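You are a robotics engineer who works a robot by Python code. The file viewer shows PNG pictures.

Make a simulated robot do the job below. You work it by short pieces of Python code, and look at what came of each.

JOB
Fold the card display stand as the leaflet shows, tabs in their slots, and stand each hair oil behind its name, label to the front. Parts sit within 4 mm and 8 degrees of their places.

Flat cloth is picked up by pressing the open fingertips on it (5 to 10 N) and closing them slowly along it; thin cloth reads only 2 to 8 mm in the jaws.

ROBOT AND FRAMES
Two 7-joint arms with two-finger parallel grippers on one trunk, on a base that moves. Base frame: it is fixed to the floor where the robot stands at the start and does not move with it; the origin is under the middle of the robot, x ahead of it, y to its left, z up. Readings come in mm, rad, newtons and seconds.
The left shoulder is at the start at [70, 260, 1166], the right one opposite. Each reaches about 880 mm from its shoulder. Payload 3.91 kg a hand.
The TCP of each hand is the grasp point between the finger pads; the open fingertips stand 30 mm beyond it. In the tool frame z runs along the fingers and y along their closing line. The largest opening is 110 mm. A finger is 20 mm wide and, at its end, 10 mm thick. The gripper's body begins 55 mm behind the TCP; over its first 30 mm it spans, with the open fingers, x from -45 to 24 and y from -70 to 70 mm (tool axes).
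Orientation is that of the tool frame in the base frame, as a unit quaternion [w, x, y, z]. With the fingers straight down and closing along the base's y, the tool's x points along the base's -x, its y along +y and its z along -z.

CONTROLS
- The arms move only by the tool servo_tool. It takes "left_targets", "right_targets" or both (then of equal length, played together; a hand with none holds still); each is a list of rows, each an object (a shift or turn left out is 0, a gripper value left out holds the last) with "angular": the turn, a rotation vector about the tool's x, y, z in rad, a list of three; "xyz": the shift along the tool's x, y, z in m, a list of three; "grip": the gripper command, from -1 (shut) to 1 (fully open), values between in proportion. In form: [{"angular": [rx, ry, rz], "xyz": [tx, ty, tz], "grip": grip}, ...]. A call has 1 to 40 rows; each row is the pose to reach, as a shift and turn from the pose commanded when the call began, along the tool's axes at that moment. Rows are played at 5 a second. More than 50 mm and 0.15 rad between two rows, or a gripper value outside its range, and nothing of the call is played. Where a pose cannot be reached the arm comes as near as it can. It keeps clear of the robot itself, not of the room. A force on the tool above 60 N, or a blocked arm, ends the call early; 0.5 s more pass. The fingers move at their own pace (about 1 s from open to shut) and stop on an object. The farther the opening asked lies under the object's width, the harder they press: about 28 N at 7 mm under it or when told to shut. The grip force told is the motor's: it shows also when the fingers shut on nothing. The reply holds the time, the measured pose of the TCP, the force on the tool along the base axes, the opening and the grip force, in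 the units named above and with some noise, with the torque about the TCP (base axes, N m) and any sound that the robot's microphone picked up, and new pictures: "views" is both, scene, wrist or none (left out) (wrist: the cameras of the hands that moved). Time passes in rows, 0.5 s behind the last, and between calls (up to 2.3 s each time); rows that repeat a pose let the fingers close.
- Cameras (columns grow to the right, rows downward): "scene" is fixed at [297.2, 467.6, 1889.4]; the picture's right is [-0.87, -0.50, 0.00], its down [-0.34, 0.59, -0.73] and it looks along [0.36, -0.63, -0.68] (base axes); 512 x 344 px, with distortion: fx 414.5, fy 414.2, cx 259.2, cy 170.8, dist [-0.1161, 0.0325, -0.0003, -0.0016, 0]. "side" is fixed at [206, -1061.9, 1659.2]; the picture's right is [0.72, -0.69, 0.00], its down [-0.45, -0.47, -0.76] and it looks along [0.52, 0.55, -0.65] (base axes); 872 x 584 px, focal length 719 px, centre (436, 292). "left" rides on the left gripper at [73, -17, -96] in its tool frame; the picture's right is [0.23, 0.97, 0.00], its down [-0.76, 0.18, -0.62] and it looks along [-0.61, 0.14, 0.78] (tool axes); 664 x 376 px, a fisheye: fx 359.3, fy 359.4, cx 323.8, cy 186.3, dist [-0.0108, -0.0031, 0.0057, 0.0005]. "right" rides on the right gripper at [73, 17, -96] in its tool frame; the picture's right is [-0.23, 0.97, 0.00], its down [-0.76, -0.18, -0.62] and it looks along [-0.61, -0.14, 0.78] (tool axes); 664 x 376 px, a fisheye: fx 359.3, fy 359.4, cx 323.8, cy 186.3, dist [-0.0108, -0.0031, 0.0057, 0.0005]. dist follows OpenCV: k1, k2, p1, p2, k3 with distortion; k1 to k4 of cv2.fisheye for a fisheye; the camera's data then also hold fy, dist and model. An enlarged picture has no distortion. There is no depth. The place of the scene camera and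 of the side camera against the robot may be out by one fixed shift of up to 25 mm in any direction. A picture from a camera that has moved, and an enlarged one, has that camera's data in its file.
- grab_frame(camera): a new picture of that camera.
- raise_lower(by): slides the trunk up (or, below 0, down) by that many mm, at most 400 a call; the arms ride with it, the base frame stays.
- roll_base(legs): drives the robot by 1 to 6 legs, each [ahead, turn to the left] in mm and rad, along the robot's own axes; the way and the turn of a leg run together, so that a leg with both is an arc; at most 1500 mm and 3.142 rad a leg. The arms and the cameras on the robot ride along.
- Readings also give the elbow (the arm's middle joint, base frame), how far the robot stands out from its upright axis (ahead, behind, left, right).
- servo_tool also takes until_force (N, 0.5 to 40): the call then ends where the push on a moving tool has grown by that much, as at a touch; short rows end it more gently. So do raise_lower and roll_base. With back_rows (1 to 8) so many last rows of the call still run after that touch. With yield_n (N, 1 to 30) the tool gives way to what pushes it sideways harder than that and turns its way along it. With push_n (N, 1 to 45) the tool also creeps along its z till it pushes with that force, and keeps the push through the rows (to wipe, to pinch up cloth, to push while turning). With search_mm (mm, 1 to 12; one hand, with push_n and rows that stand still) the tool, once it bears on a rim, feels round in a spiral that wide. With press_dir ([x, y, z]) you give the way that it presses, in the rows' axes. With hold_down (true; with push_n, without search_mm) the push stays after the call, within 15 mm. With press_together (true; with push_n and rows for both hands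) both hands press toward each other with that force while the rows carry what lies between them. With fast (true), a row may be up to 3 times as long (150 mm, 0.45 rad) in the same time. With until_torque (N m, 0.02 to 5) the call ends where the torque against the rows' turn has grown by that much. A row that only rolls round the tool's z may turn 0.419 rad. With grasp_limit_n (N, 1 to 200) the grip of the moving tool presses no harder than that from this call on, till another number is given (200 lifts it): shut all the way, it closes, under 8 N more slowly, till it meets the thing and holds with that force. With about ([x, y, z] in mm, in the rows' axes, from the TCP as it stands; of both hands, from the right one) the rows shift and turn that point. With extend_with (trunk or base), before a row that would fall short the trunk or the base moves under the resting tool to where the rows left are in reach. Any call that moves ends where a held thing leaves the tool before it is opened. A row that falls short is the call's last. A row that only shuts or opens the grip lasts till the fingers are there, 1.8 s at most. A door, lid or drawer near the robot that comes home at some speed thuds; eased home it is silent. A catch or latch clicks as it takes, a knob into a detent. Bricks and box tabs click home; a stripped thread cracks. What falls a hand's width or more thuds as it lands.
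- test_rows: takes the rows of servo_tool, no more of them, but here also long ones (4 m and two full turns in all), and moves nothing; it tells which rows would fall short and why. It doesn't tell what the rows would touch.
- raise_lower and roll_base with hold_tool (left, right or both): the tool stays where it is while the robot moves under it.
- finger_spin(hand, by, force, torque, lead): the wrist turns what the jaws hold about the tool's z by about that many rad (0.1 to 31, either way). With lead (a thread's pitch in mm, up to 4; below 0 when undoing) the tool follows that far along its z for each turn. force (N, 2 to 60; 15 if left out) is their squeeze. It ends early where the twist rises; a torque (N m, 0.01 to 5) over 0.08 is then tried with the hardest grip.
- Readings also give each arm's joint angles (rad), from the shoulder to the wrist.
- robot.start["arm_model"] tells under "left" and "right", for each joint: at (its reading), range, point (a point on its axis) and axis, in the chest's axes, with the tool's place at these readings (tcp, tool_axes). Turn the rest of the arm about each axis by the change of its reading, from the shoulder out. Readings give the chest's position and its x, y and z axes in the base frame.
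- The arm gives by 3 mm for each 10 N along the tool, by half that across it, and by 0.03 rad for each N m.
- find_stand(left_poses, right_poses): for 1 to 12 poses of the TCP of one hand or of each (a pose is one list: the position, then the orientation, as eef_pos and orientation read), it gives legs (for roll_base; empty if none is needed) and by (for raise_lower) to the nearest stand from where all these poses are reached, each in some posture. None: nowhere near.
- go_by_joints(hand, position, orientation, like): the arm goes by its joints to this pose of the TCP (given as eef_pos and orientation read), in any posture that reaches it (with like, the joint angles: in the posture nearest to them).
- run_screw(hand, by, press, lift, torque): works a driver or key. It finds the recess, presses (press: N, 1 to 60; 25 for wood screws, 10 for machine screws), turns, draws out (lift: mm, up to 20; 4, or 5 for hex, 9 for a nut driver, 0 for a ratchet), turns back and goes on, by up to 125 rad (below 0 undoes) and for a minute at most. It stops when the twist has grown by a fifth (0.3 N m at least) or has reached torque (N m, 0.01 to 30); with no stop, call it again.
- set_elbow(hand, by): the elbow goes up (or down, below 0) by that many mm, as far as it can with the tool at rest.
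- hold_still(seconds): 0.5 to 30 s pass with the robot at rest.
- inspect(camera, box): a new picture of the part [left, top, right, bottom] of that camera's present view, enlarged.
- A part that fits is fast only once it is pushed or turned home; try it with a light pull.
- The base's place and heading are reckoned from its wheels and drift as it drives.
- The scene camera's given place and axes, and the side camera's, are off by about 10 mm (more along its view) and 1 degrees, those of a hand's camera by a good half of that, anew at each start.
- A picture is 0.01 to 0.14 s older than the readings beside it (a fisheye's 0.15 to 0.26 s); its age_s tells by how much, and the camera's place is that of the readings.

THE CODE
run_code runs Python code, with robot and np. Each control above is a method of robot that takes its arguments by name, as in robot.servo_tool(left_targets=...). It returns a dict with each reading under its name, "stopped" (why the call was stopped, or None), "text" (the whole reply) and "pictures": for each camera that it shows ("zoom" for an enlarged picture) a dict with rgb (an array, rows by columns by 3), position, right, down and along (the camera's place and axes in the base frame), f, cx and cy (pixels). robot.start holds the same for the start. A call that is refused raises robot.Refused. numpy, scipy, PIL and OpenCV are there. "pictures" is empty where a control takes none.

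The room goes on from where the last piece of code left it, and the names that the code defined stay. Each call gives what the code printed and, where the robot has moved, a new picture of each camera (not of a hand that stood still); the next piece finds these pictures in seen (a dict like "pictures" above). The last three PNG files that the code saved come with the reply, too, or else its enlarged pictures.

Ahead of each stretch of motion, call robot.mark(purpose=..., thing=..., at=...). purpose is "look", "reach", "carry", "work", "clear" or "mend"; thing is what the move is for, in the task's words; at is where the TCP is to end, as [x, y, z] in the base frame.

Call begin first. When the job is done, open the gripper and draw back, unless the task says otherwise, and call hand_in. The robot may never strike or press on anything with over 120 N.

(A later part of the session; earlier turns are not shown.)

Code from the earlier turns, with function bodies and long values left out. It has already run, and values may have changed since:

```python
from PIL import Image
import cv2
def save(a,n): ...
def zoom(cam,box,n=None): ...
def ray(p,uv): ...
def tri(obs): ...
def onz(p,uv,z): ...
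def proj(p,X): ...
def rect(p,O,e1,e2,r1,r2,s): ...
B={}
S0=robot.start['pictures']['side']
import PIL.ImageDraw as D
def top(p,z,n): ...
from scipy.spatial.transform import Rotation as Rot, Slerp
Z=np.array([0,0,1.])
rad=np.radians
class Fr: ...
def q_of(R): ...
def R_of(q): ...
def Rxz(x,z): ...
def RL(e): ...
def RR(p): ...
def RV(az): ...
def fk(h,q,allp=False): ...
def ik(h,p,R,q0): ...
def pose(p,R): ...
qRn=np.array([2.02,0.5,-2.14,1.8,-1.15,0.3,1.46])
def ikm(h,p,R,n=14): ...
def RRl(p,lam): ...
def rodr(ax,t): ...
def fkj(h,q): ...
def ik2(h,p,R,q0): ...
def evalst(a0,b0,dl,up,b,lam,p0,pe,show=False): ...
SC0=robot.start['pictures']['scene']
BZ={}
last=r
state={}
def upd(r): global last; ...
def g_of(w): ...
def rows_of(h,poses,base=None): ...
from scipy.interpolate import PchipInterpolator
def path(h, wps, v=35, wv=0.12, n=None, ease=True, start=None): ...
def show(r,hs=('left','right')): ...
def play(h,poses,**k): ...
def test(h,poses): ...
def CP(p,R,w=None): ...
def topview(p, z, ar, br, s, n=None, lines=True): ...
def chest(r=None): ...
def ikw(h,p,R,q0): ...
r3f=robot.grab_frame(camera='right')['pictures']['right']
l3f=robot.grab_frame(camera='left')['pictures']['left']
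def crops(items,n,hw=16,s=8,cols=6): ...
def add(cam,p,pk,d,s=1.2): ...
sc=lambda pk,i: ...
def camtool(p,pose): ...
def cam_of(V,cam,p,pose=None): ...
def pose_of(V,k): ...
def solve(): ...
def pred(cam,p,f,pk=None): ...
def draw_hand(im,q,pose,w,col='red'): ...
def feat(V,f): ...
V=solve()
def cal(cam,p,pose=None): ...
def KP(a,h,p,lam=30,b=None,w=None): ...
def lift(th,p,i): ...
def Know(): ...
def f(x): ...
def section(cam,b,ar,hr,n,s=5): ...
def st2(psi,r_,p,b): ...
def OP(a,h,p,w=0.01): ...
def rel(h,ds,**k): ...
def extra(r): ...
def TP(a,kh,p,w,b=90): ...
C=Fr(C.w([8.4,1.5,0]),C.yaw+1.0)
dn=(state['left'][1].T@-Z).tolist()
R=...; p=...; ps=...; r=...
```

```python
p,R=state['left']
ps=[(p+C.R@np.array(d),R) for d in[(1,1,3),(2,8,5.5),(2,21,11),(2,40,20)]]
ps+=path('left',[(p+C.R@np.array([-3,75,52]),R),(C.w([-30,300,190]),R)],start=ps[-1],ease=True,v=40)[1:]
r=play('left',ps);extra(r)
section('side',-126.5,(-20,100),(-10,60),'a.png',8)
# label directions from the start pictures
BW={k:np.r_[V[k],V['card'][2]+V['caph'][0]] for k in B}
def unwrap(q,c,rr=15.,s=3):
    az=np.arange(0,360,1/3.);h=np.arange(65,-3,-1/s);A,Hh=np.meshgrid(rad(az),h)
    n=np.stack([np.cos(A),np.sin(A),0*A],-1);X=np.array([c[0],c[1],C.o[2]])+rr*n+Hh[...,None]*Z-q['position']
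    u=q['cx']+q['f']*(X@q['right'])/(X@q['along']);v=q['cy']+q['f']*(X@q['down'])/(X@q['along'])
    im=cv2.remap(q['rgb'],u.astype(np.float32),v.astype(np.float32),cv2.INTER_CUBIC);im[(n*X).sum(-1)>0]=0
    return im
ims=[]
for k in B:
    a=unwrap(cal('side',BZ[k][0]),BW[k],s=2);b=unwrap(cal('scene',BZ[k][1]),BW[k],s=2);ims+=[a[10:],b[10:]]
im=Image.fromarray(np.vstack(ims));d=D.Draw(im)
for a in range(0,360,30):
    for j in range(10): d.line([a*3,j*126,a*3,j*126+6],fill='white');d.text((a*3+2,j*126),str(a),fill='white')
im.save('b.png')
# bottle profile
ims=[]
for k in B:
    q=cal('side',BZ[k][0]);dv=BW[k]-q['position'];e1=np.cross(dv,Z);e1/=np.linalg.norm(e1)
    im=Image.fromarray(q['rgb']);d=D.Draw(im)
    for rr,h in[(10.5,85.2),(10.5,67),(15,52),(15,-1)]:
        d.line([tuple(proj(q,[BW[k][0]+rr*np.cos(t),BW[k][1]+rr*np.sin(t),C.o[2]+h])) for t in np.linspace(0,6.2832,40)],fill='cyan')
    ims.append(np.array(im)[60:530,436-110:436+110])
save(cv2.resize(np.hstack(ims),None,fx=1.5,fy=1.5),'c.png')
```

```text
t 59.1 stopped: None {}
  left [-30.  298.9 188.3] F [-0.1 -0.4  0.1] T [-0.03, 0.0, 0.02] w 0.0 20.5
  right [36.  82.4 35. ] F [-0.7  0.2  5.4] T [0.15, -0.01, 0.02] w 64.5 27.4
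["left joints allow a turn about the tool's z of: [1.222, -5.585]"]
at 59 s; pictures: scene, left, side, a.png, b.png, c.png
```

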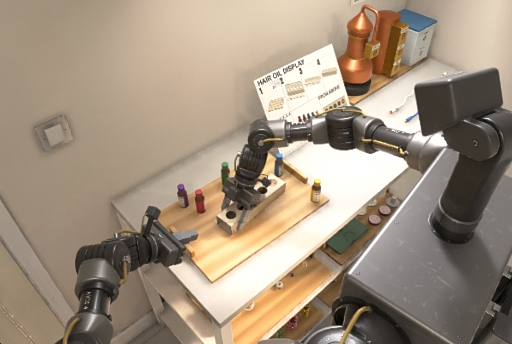

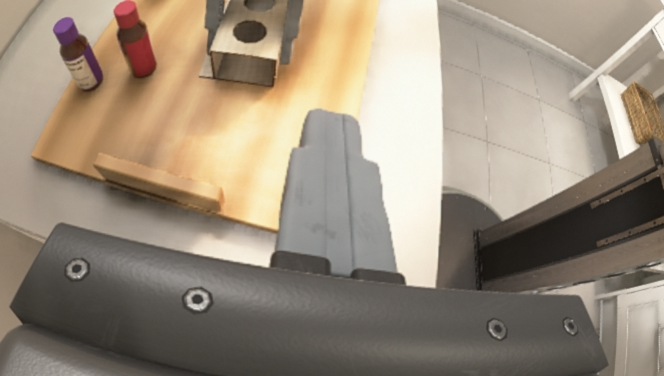

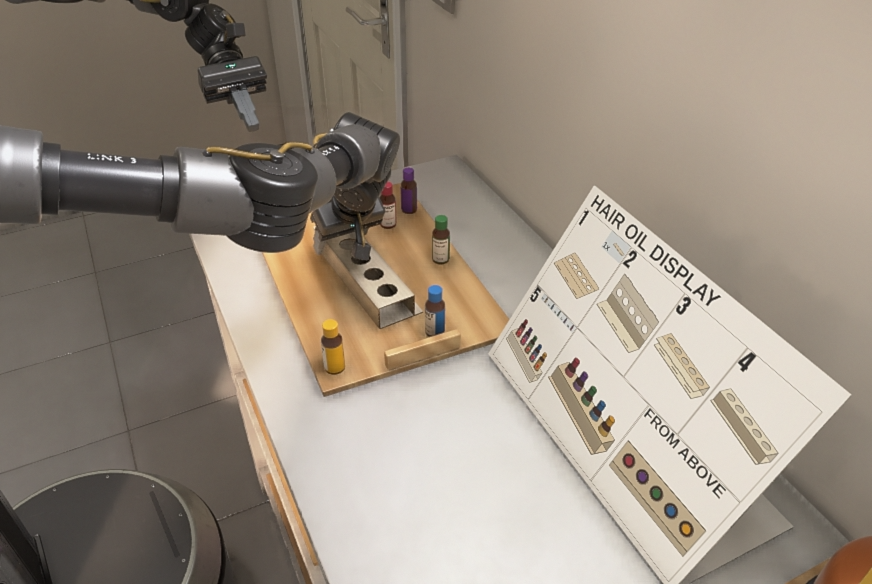

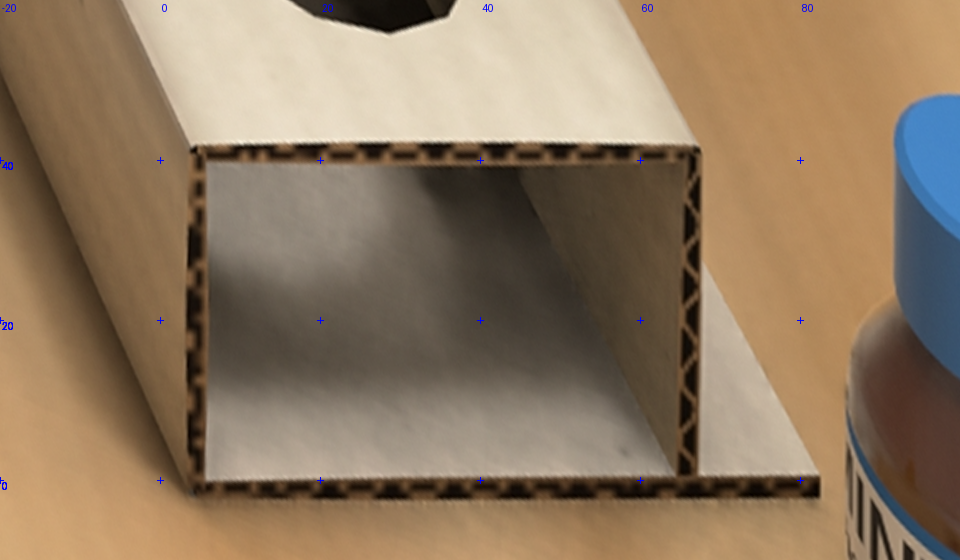

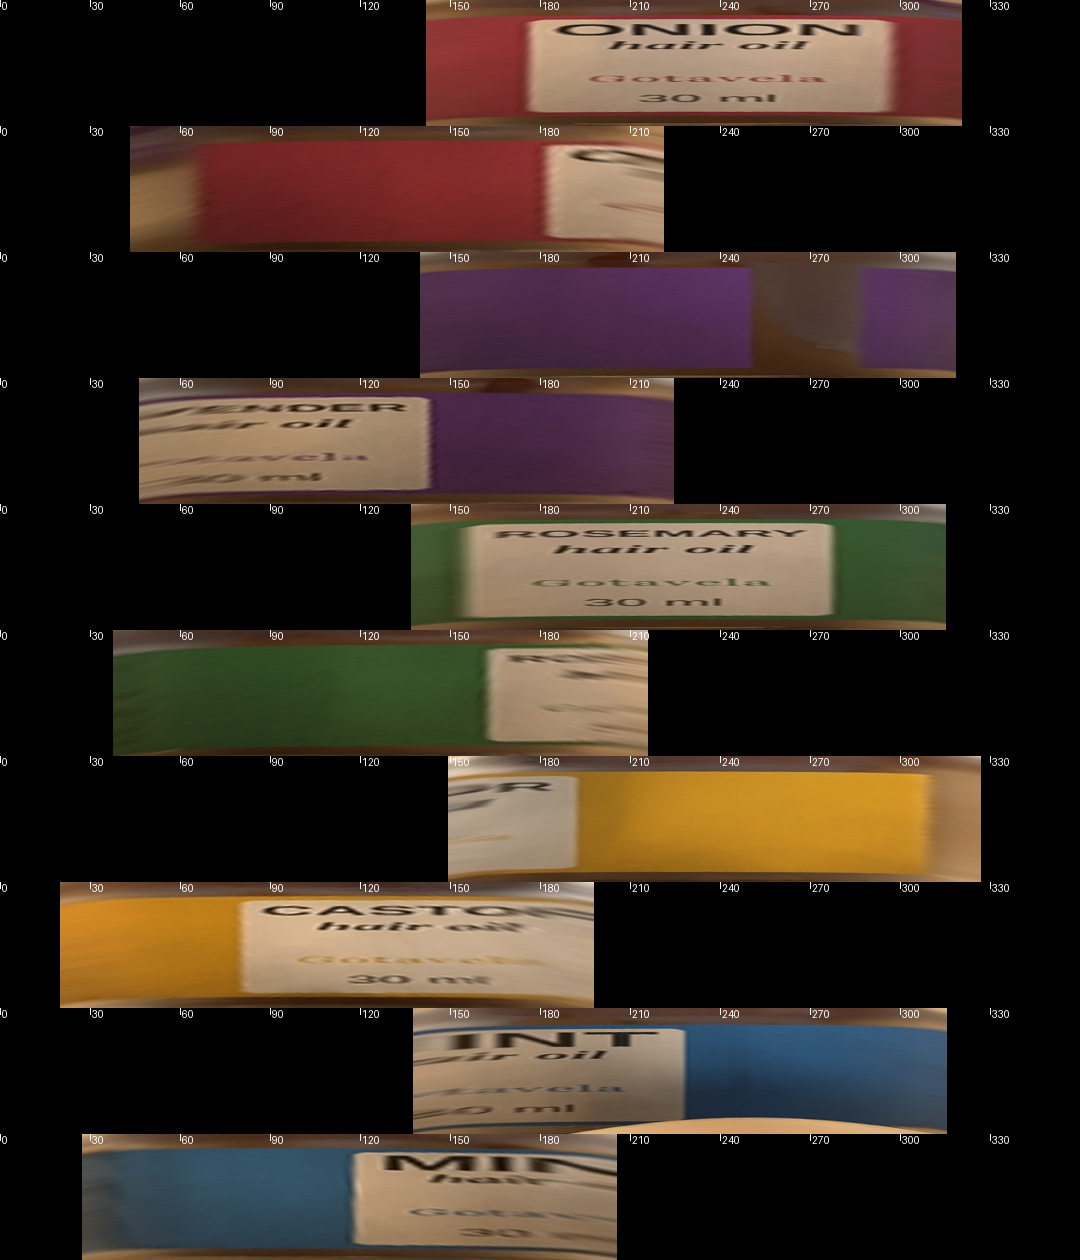

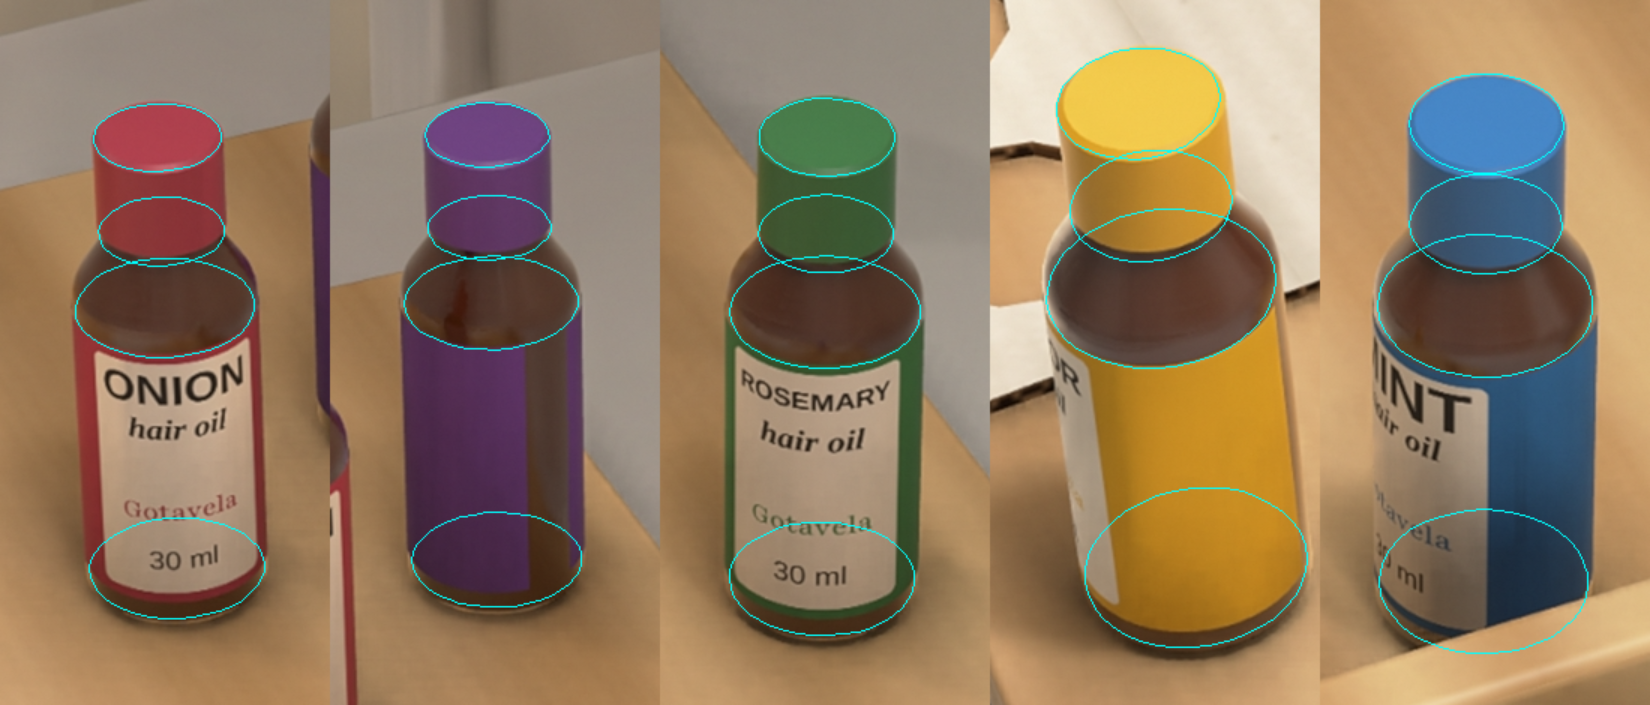

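```python
LAB={'red':236.7,'purple':88.2,'green':218.3,'yellow':136.3,'blue':172.8}
HB={'red':-94.2,'purple':-47.1,'green':0,'blue':47.1,'yellow':94.2}
qs=cal('side',S0);e0,e1=onz(qs,(187,220),859),onz(qs,(378,572),859);print(e0,e1)
nrm=np.cross(e1-e0,Z);nrm/=np.linalg.norm(nrm)
bx,by,bh=last['robot x, y, heading']
def after(d,t): return np.array([bx+d*np.cos(bh+t/2),by+d*np.sin(bh+t/2)]),bh+t
for d,t,dz in[(0,.56,-60),(50,.4,-60),(70,.3,-60),(70,.3,0),(70,.35,-30),(90,.22,-60),(80,.28,-40)]:
    xy,hh=after(d,t);Bs=Fr([xy[0]+2,xy[1],1317+dz],np.degrees(hh));o=[]
    for k in LAB:
        for X in (BW[k]+[0,0,14],C.w([35,HB[k],150])):
            q,e,m=ik2('right',Bs.l(X),Bs.R.T@C.R@RV(330),qRn);o.append(round(float(m-e/50),2))
            if k=='purple' and len(o)==3: q4=q[3]
    print(d,t,dz,'gap',round(abs((np.r_[xy,859]-e0)@nrm)-284),o,round(q4,2))
```

```text
[640.2  78.1 859. ] [ 449.9 -722.6  859. ]
0 0.56 -60 gap 130 [0.26, -0.0, 0.24, 0.07, 0.22, 0.14, 0.19, 0.22, 0.01, 0.19] 0.81
50 0.4 -60 gap 82 [0.29, 0.12, 0.26, 0.17, 0.25, 0.22, -0.37, 0.28, 0.13, 0.25] 0.94
70 0.3 -60 gap 62 [0.3, 0.18, 0.27, 0.22, 0.27, 0.25, 0.04, 0.31, 0.18, 0.28] 0.89
70 0.3 0 gap 62 [0.32, 0.23, 0.29, 0.26, 0.31, 0.28, 0.17, 0.32, 0.26, 0.3] 0.78
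70 0.35 -30 gap 62 [0.31, 0.17, 0.29, 0.21, 0.28, 0.25, 0.05, 0.3, 0.2, 0.28] 0.97
90 0.22 -60 gap 42 [0.31, 0.22, 0.27, 0.25, 0.28, 0.28, 0.05, 0.33, 0.22, 0.31] 0.88
80 0.28 -40 gap 52 [0.31, 0.2, 0.28, 0.24, 0.28, 0.27, 0.07, 0.31, 0.21, 0.29] 0.91
at 59 s; pictures: none, as the robot has not moved
```

```python
p,R=state['right']
robot.mark(purpose='clear',thing='card display stand',at=C.w([38,-40,185]).tolist())
ps=[(p,R,84),(p+[0,0,1],R,84),(p+[0,0,8],R,84),(p+[0,0,26],R,84),(p+[0,0,52],R,84)]
ps+=path('right',[CP([37,60,125],RRl(90,20),84),CP([38,-40,185],RV(270),40)],start=ps[-1],v=35)[1:]
r=play('right',ps,grasp_limit_n=200);extra(r)
section('side',-126.5,(-20,100),(-10,60),'a.png',8)
robot.mark(purpose='reach',thing='onion hair oil',at=C.w([130,165,185]).tolist())
r=upd(robot.roll_base(legs=[[70,0.3]]));show(r);print(r['robot x, y, heading'],r['right_joint angles'])
```

```text
t 63.5 stopped: None {}
  left [-29.5 298.3 186.8] F [0.1 0.8 0.8] T [-0.03, -0.02, 0.03] w 0.0 20.5
  right [ 34.3 -40.4 184.3] F [ 0.7  0.2 -0.7] T [0.03, -0.03, 0.0] w 39.6 0.1
["right joints allow a turn about the tool's z of: [1.92, -4.189]"]
t 65.5 stopped: None {}
  left [-30.9 471.1 189.3] F [-0.7  0.2  1. ] T [0.01, -0.02, -0.01] w 0.0 20.0
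  right [131.9 168.8 183.6] F [ 0.   0.3 -0.7] T [0.03, 0.01, 0.01] w 39.6 0.1
[264.0, -18.5, 0.129] [1.796, 0.353, -2.023, 1.351, -1.253, 0.283, 1.037]
at 66 s; pictures: scene, right, left, side, a.png
```

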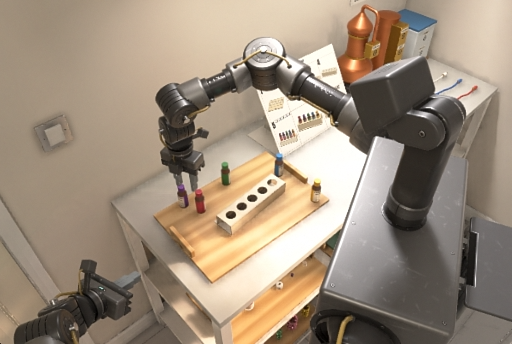

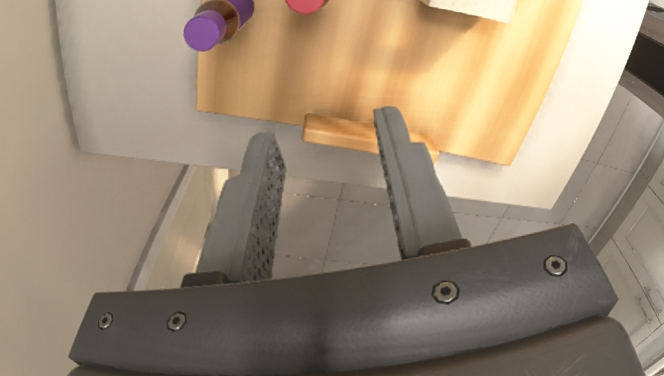

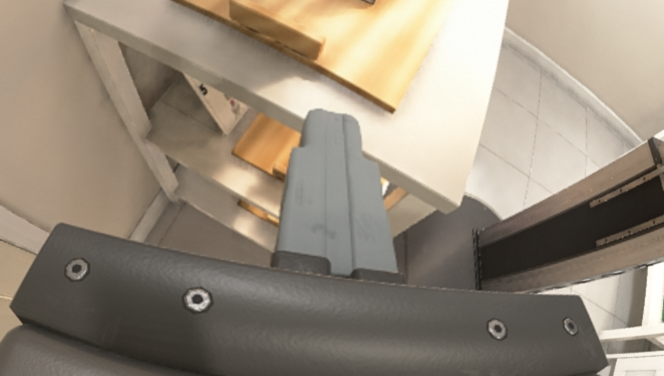

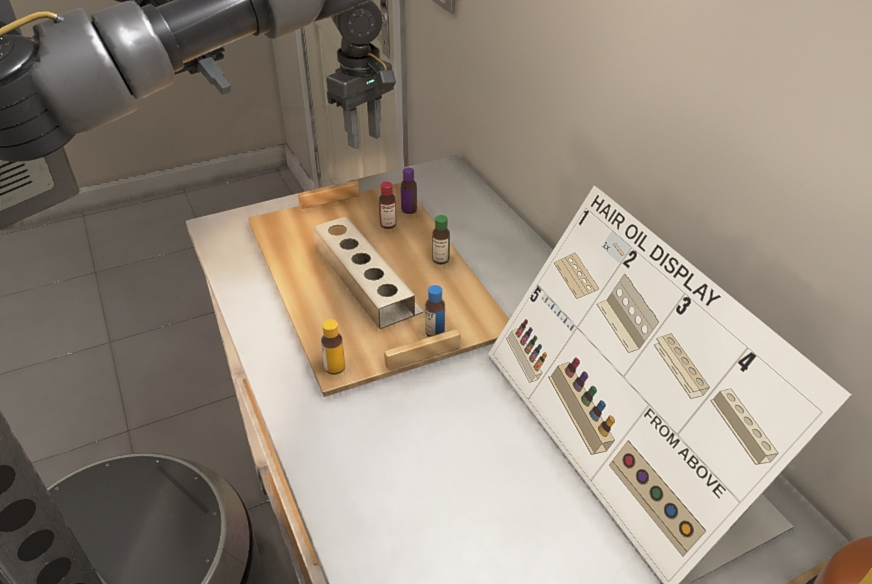

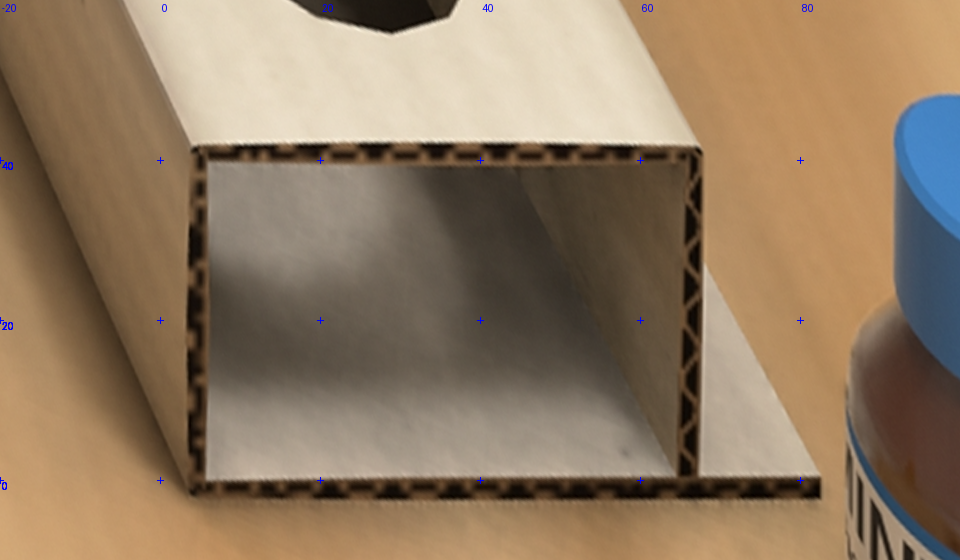

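```python
s4=zoom('side',[290,205,450,315],'a.png');c4=zoom('scene',[210,170,295,240],'b.png');r4=zoom('right',[170,0,530,180],'c.png')
PR4=state['right']
```

```text
at 66 s; pictures: a.png, b.png, c.png
```

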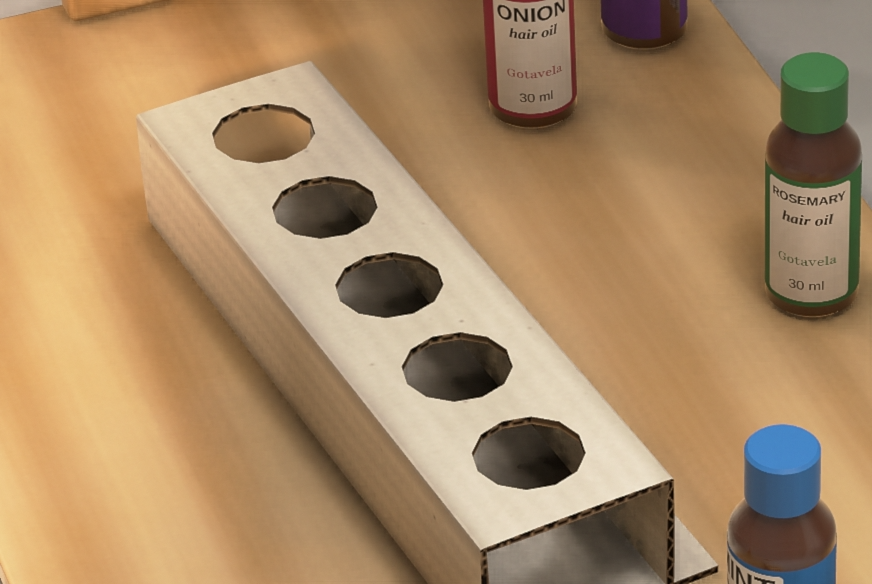

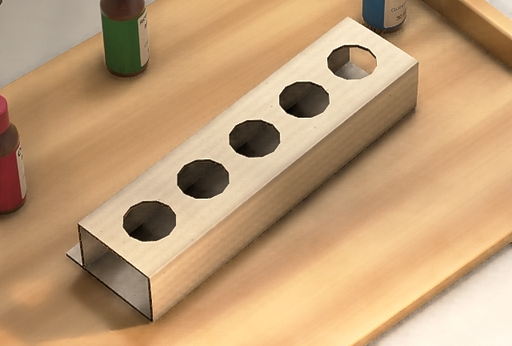

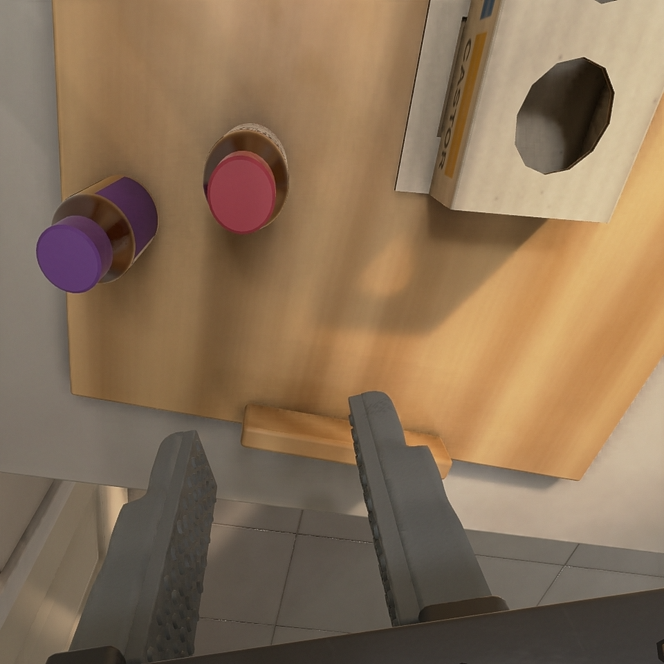

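```python
qs,qc,qr=cal('side',s4),cal('scene',c4),cal('right',r4)
Hs=[]
for a,b in zip([(263.5,133),(324.5,207.5),(389,285),(457,367),(528.5,453.5)],[(149.5,221),(203,178.5),(254.5,138),(304,100),(352,62)]):
    X,e=tri([(qs,a),(qc,b)]);Hs.append(X);print(C.l(X),e)
Hs=np.array(Hs);d=Hs[0]-Hs[4];yaw=np.degrees(np.arctan2(d[1],d[0]))-90;print(yaw)
Cold=C;C=Fr([Hs[:,0].mean(),Hs[:,1].mean(),C.o[2]],yaw)   # origin now at the middle hole, floor top
print('hand cam:',C.l(onz(qr,(564.5,116.5),C.o[2]+42)),C.l(onz(qr,(242,193),BW['red'][2])),C.l(onz(qr,(69,258),BW['red'][2])),C.l(onz(qr,(397,190),C.o[2])))
for k in BW: print(k,C.l(BW[k]))
print(Rot.from_matrix(RV(0).T@C.R.T@state['right'][1]).as_euler('zyx',degrees=True))
```

```text
[35.6 93.8 41.8] [0.0, 0.0]
[35.7 46.5 41.8] [0.2, 0.2]
[35.8 -0.7 41.9] [0.3, 0.3]
[ 36.  -47.6  41.5] [0.1, 0.1]
[ 36.  -95.1  41.7] [0.2, 0.2]
-12.747697409254798
hand cam: [ 0.3 93.  42. ] [112.3 119.6  85.1] [170.2 143.2  85.1] [ 46.6 124.7   0. ]
red [111.9 120.9  85.1]
purple [169.8 144.3  85.1]
green [142.4 -20.5  85.1]
yellow [-127.3 -165.9   85.1]
blue [  39.9 -174.5   85.1]
[72.2  0.2 -0.1]
at 66 s; pictures: none, as the robot has not moved
```

```python
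AZ={'red':270.}
DL={k:(C.yaw-LAB[k]+180)%360-180 for k in LAB};print(DL)
OFF=C.R@np.array([0.4,-1.2,0])
def over(X,h): return np.array([X[0],X[1],C.o[2]+h])
def circ(d,q,c,rr,col='cyan',n=48,t0=0,R=None):
    R=np.eye(3) if R is None else R
    d.line([tuple(proj(q,c+R@np.array([rr*np.cos(t),rr*np.sin(t),0]))) for t in t0+np.linspace(0,2*np.pi,n+1)],fill=col)
HUE={'red':176,'purple':137,'green':62,'yellow':22,'blue':105}
def zoom_at(cam,X,half):
    base={'side':S0,'scene':SC0,'right':r3f,'left':l3f}[cam];u=proj(cal(cam,base),X);H_,W_=base['rgb'].shape[:2]
    hx=half*(1.49 if cam in('side','scene') else 1)
    return cal(cam,zoom(cam,[int(max(0,u[0]-hx)),int(max(0,u[1]-half)),int(min(W_,u[0]+hx)),int(min(H_,u[1]+half))]))
def find_cap(k,n='a.png'):
    X=BW[k]+OFF;q=zoom_at('right',X,75);s=8
    im=rect(q,X,C.R[:,0],C.R[:,1],(-22,22),(-22,22),s)
    g=cv2.GaussianBlur(im.astype(np.float32),(0,0),1.5)
    from scipy.ndimage import map_coordinates as mc
    cam=C.R.T@(q['position']-X);t=np.arctan2(-cam[1],-cam[0])+np.linspace(-1.5,1.5,60)
    best=(-1,)
    gx=np.arange(-5,5.01,.2);A,Bq=np.meshgrid(gx,gx)
    def samp(rr): return np.stack([mc(g[...,c],[(Bq[...,None]+rr*np.sin(t)+22)*s,(A[...,None]+rr*np.cos(t)+22)*s],order=1) for c in range(3)],-1)
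    sc_=np.minimum(np.linalg.norm(samp(10.15)-samp(10.85),axis=-1),70).mean(-1);i=np.unravel_index(sc_.argmax(),sc_.shape)
    Xn=X+C.R@[A[i],Bq[i],0]
    I=Image.fromarray(q['rgb']);circ(ImageDraw.Draw(I),q,Xn,10.5);I.save(n)
    print('cap',k,C.l(Xn),'shift',A[i].round(1),Bq[i].round(1),'score',sc_.max().round());return Xn
from PIL import ImageDraw
k='red'
robot.mark(purpose='reach',thing='onion hair oil',at=over(BW[k]+OFF,99.5).tolist())
r=play('right',path('right',[(over(BW[k]+OFF,130),C.R@RV(AZ[k]),40)],v=25))
Xc=find_cap(k)
```

```text
{'red': np.float64(110.55230259074523), 'purple': np.float64(-100.9476974092548), 'green': np.float64(128.9523025907452), 'yellow': np.float64(-149.0476974092548), 'blue': np.float64(174.4523025907452)}
t 66.9 stopped: None {}
  left [-66.3 472.6 186.9] F [0.2 0.1 0.4] T [-0.01, 0.0, 0.0] w 0.0 20.2
  right [111.8 120.1 130.9] F [0.3 0.7 1.4] T [-0.03, 0.02, 0.0] w 39.6 0.1
cap red [112.3 122.1  85.1] shift 0.0 2.4 score 45.0
at 67 s; pictures: scene, right, side, a.png
```

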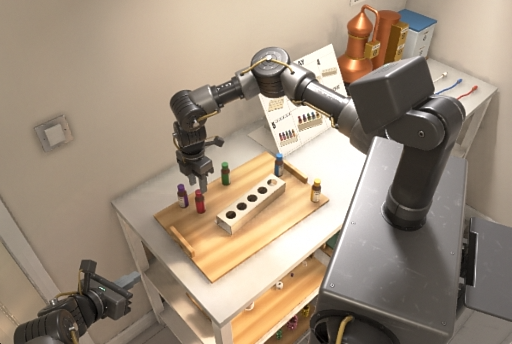

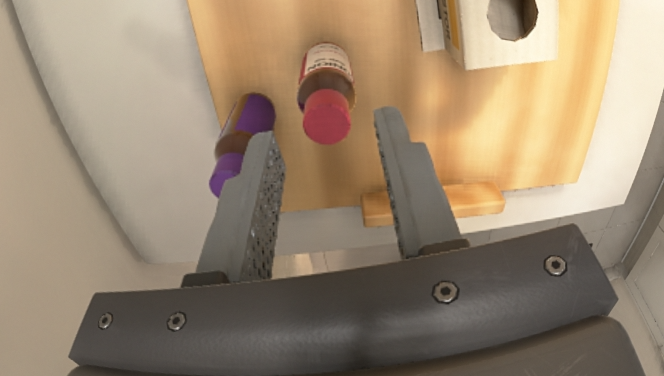

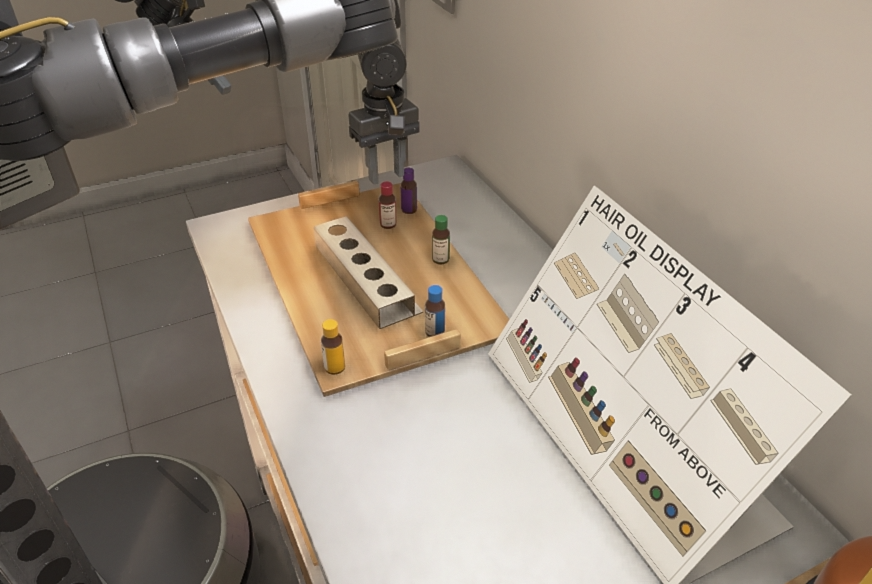

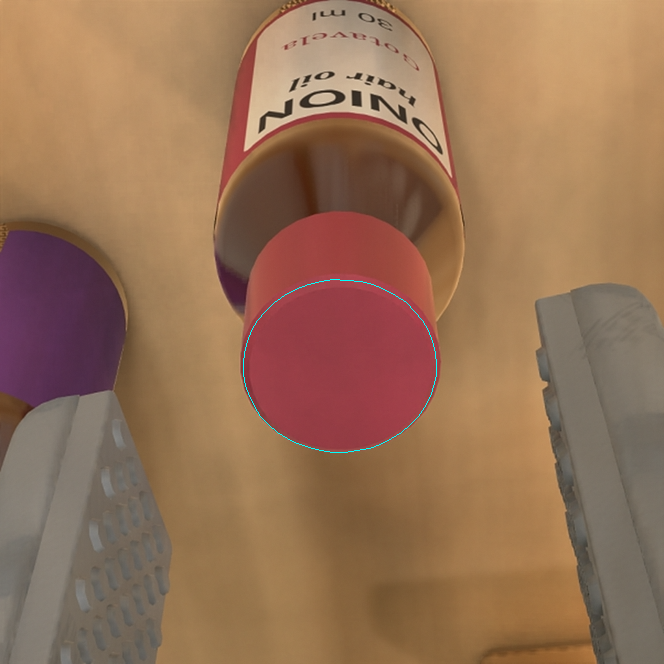

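```python
def grasp(k,Xc):
    R=C.R@RV(AZ[k]);h0=C.l(state['right'][0])[2]
    ps=[(over(Xc,99.5+(h0-99.5)*f),R,w) for f,w in[(.8,36),(.45,34),(.15,32),(0,30),(0,26),(0,0),(0,0),(0,0)]]
    r=play('right',ps,grasp_limit_n=20);extra(r);return r
r=grasp('red',Xc-C.R@[0,.4,0])
def bottle_overlay(q,top,ax=Z,col='cyan',I=None):
    I=I or Image.fromarray(q['rgb']);d=ImageDraw.Draw(I);R=Rxz([1,0,0],ax)
    for rr,h in[(10.5,0),(15.5,-33),(15.5,-85)]: circ(d,q,top+np.array(ax)*h,rr,col,R=R)
    return I
p,R=state['right'];top=over(p,85.1)
q=zoom_at('right',top-[0,0,25],85);bottle_overlay(q,top).save('a.png')
q=zoom_at('side',BW['red']-[0,0,35],45);bottle_overlay(q,BW['red']).save('b.png')
```

```text
t 69.4 stopped: None {}
  left [-66.5 472.6 187. ] F [-0.7  0.4  0.7] T [-0.01, -0.02, -0.01] w 0.0 20.5
  right [112.4 121.3  98.9] F [-0.  -1.3 -0.4] T [0.0, -0.03, 0.03] w 20.7 16.3
["right joints allow a turn about the tool's z of: [1.92, -4.363]"]
at 69 s; pictures: scene, right, side, a.png, b.png
```

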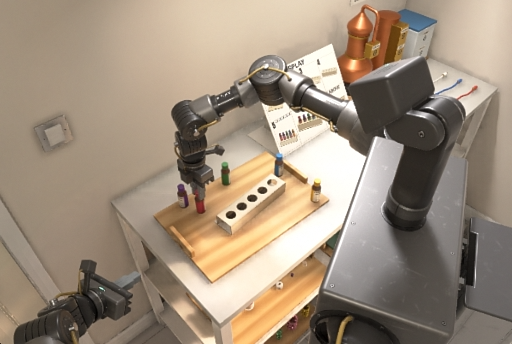

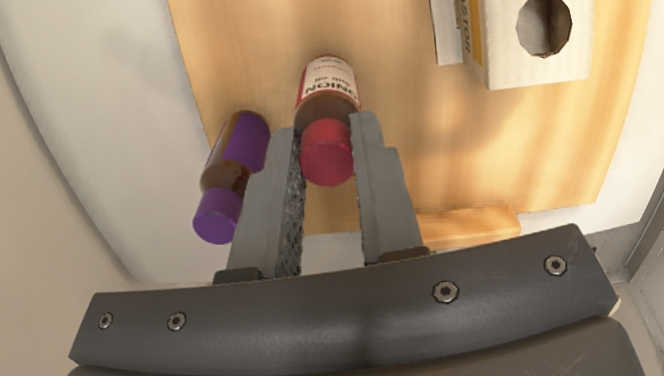

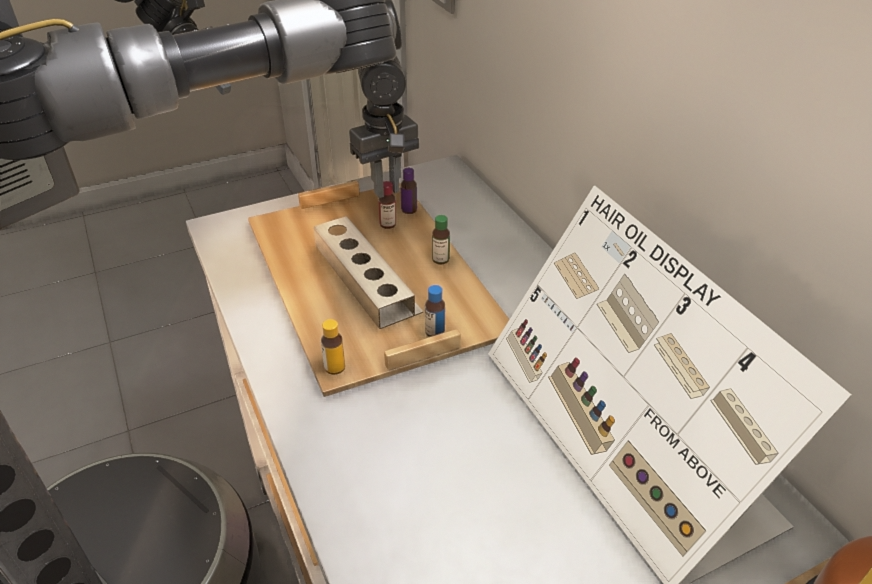

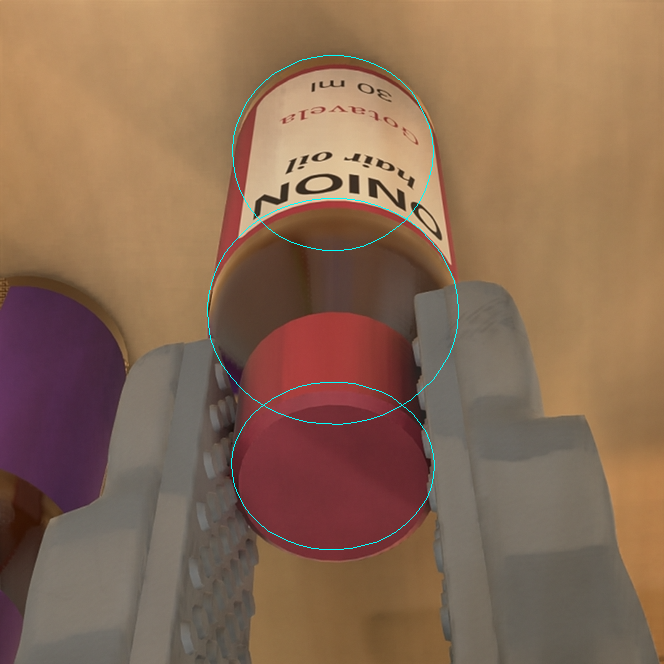

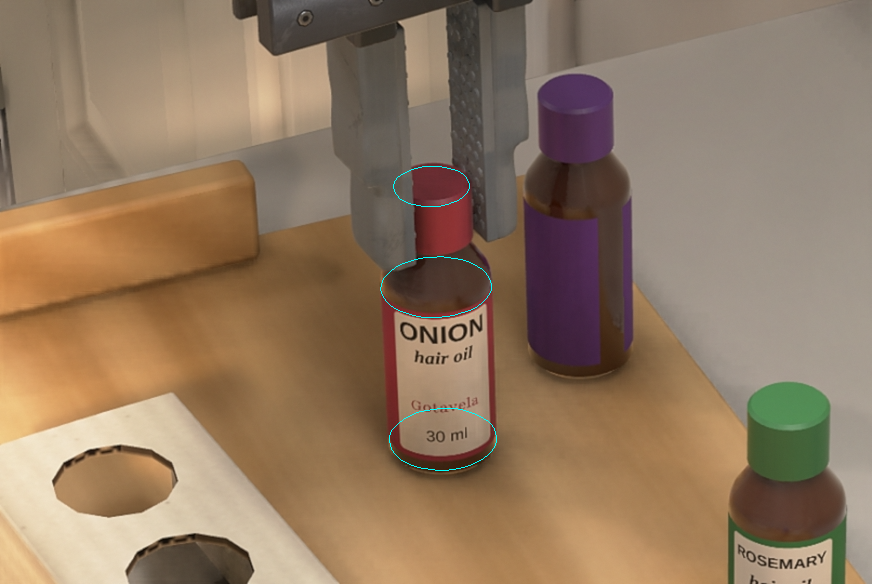

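```python
NAME={'red':'onion','purple':'lavender','green':'rosemary','blue':'mint','yellow':'castor'}
GR={}
def az_now(): x=C.R.T@state['right'][1][:,0];return np.degrees(np.arctan2(x[1],x[0]))
def travel(wps,az0,az1,w=None,v=32,turn=(0.12,0.92),wmax=0.3):
    # wps: card-frame points after the present one; upright tool that rolls on the way
    Pn=np.array([C.l(state['right'][0])]+list(wps),float);T=np.r_[0,np.cumsum(np.linalg.norm(np.diff(Pn,axis=0),axis=1))]
    n=max(int(np.ceil(T[-1]/v*1.5)),int(np.ceil(abs(rad(az1-az0))/wmax*1.3/(turn[1]-turn[0]))),5);Pi=PchipInterpolator(T,Pn);out=[]
    for i in range(1,n+1):
        u=i/n;s=u*u*(3-2*u);t=np.clip((u-turn[0])/(turn[1]-turn[0]),0,1);t=0.5*t+0.5*t*t*(3-2*t)
        out.append(CP(Pi(s*T[-1]),RV(az0+(az1-az0)*t),w))
    return out
def carry(k,via,ecc=-1.0,turn=(0.25,0.95)):
    GR[k]=C.l(state['right'][0])[2]+3   # TCP over the bottle's bottom
    a0=AZ[k]+((az_now()-AZ[k]+180)%360-180);a1=a0+DL[k]
    end=np.array([0,HB[k],GR[k]+48])-ecc*RV(a1)[:,0]
    ps=travel(list(via)+[end],a0,a1,turn=turn)
    t=robot.test_rows(right_targets=rows_of('right',ps))['text']
    if not t.startswith('every'): print(t);return
    robot.mark(purpose='carry',thing=NAME[k]+' hair oil',at=C.w([0,HB[k],GR[k]]).tolist())
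    r=play('right',ps);extra(r);print(az_now(),a1);return r
def look_hole(k):
    global qh,qsd,qsc
    X=C.w([0,HB[k],42]);p,R=state['right'];top=p+R@np.array([-1,0,GR[k]-88.1])
    for cam,half,n in(('right',45,'a.png'),('side',45,'b.png'),('scene',22,'c.png')):
        q=zoom_at(cam,X+[0,0,15],half);I=bottle_overlay(q,top,-R[:,2]);circ(ImageDraw.Draw(I),q,X,16.8,'red',12,rad(C.yaw));I.save(n)
        if cam=='right': qh=q
        elif cam=='side': qsd=q
        else: qsc=q
r=carry('red',[(110,118,135),(85,70,170),(12,-70,170)]);look_hole('red')
```

```text
Traceback (most recent call last):
  File "code61", line 29, in <module>
    r=carry('red',[(110,118,135),(85,70,170),(12,-70,170)]);look_hole('red')
  File "code61", line 20, in carry
    r=play('right',ps);extra(r);print(az_now(),a1);return r
  File "code18", line 44, in play
    r=upd(robot.servo_tool(**{h+'_targets':rows_of(h,poses)},**k));show(r);return r
          ~~~~~~~~~~~~~~~~^^^^^^^^^^^^^^^^^^^^^^^^^^^^^^^^^^^^^^^
Refused: row 5 steps farther than a row can; nothing moved
at 69 s; pictures: scene, side
```

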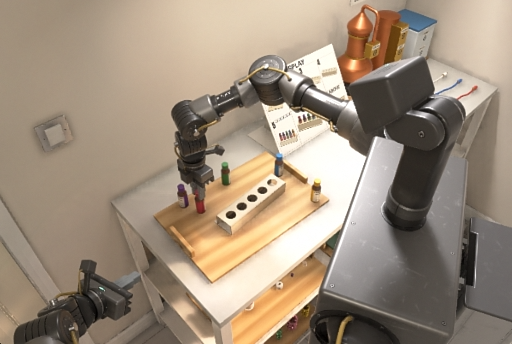

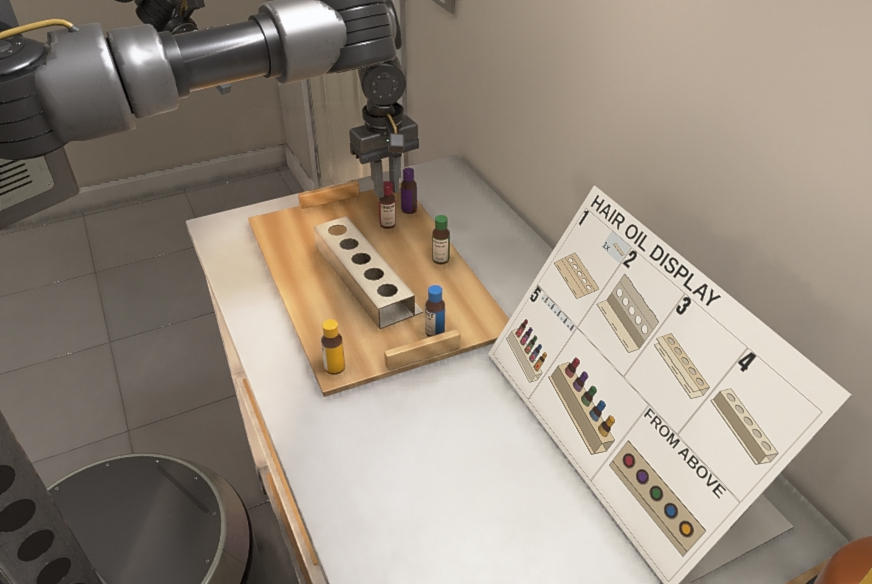

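```python
def travel(wps,az0,az1,w=None,v=32,turn=(0.0,1.0),wmax=0.142):
    Pn=np.array([C.l(state['right'][0])]+list(wps),float);T=np.r_[0,np.cumsum(np.linalg.norm(np.diff(Pn,axis=0),axis=1))]
    skip=2 if turn[0]>0 else 0
    n=max(int(np.ceil(T[-1]/v*1.5)),int(np.ceil(abs(rad(az1-az0))/wmax))+1+skip,5);Pi=PchipInterpolator(T,Pn);out=[]
    sp=np.ones(n);sp[:skip]=0;sp[[skip,-1]]=0.5;ts=np.cumsum(sp)/sp.sum()
    for i in range(1,n+1):
        u=i/n;s=u*u*(3-2*u)
        out.append(CP(Pi(s*T[-1]),RV(az0+(az1-az0)*ts[i-1]),w))
    return out
r=carry('red',[(110,118,135),(85,70,170),(12,-70,170)]);look_hole('red')
```

```text
t 73.3 stopped: None {}
  left [-66.2 472.6 186.9] F [-0.6 -1.1 -0.1] T [0.03, -0.02, 0.0] w 0.0 20.7
  right [  1.4 -94.2 149.3] F [ 0.1 -0.3 -0.3] T [0.0, 0.0, 0.0] w 20.7 16.9
["right joints allow a turn about the tool's z of: [3.665, -2.269]"]
20.20054175599406 380.63745159233076
at 73 s; pictures: scene, right, side, a.png, b.png, c.png
```

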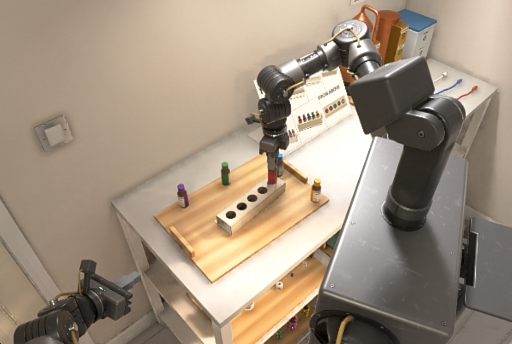

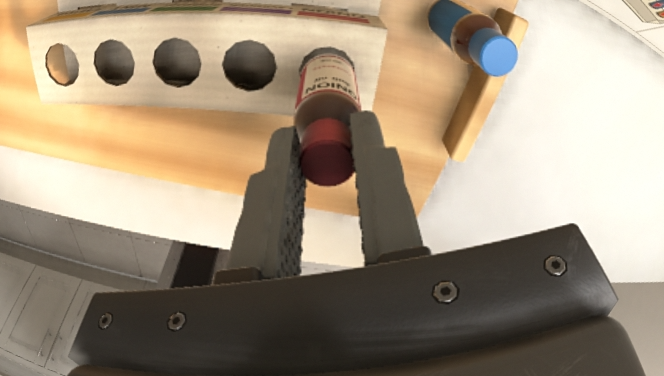

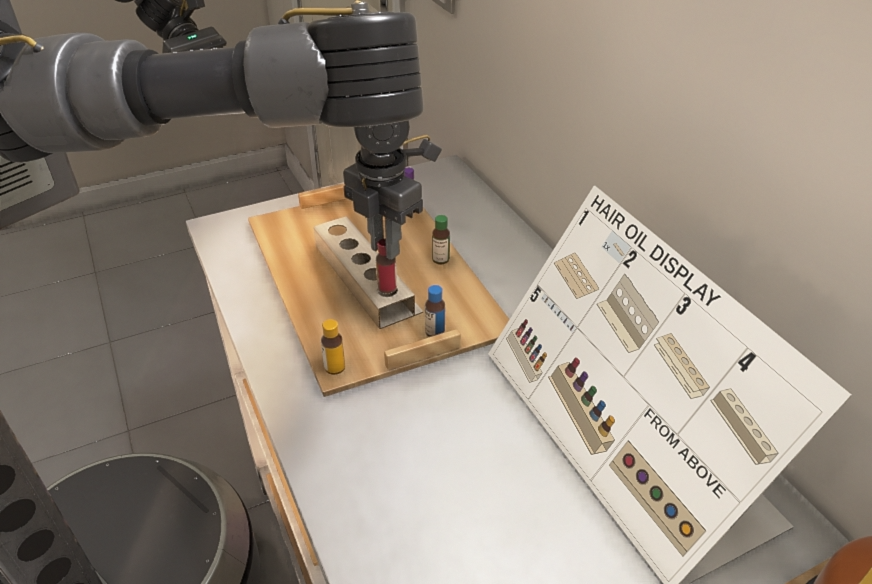

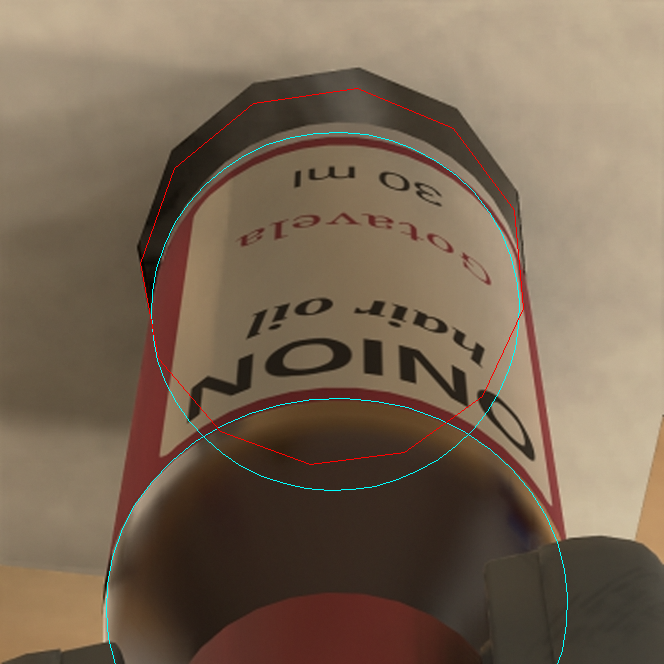

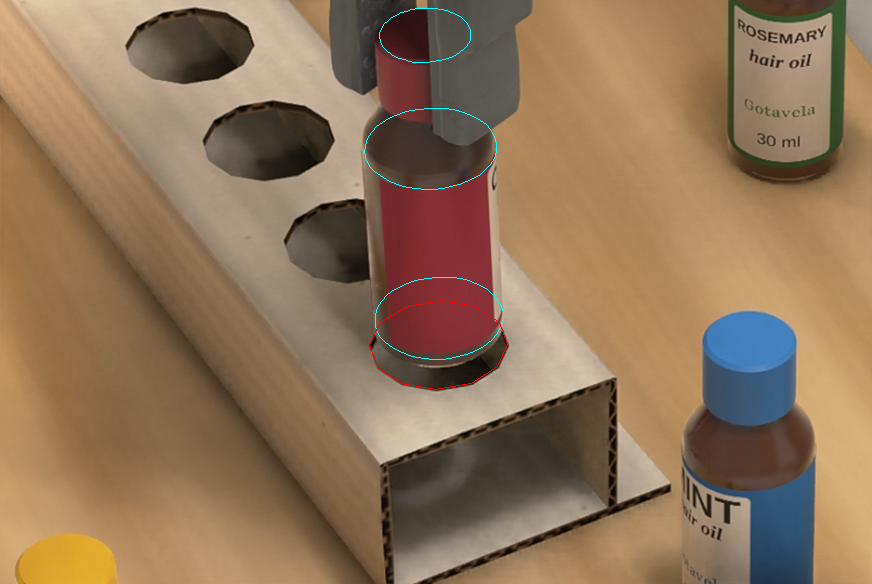

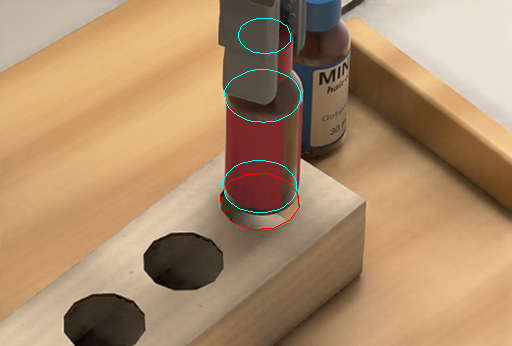

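```python
def insert(k,da,db,daz=0):
    p,R=state['right'];h=C.l(p)[2];dz=GR[k]-h-1.0;R2=Rot.from_euler('z',daz,degrees=True).as_matrix()@R
    ps=[(p+C.R@np.array([da*f,db*f,z]),R2) for f,z in[(1,-2),(1,-6),(1,-11),(1,dz*.5),(1,dz*.75),(1,dz+4),(1,dz+2),(1,dz)]]
    r=play('right',ps,until_force=3.5);extra(r);print('goal h',GR[k])
    q=zoom_at('side',C.w([0,HB[k],35]),50);I=Image.fromarray(q['rgb']);d=ImageDraw.Draw(I)
    for b in HB.values(): circ(d,q,C.w([0,b,42]),16.8,'red',12,rad(C.yaw))
    I.save('a.png');return r
r=insert('red',0.7,0.1,0.4)
```

```text
t 75.9 stopped: None {}
  left [-66.3 472.4 187. ] F [0.8 0.5 0.4] T [-0.01, 0.01, -0.01] w 0.0 20.6
  right [  2.5 -93.2 101.8] F [ 0.  -0.1 -0.8] T [0.03, -0.01, -0.03] w 20.7 16.3
["right joints allow a turn about the tool's z of: [3.665, -2.269]"]
goal h 101.94964645614981
at 76 s; pictures: scene, right, side, a.png
```

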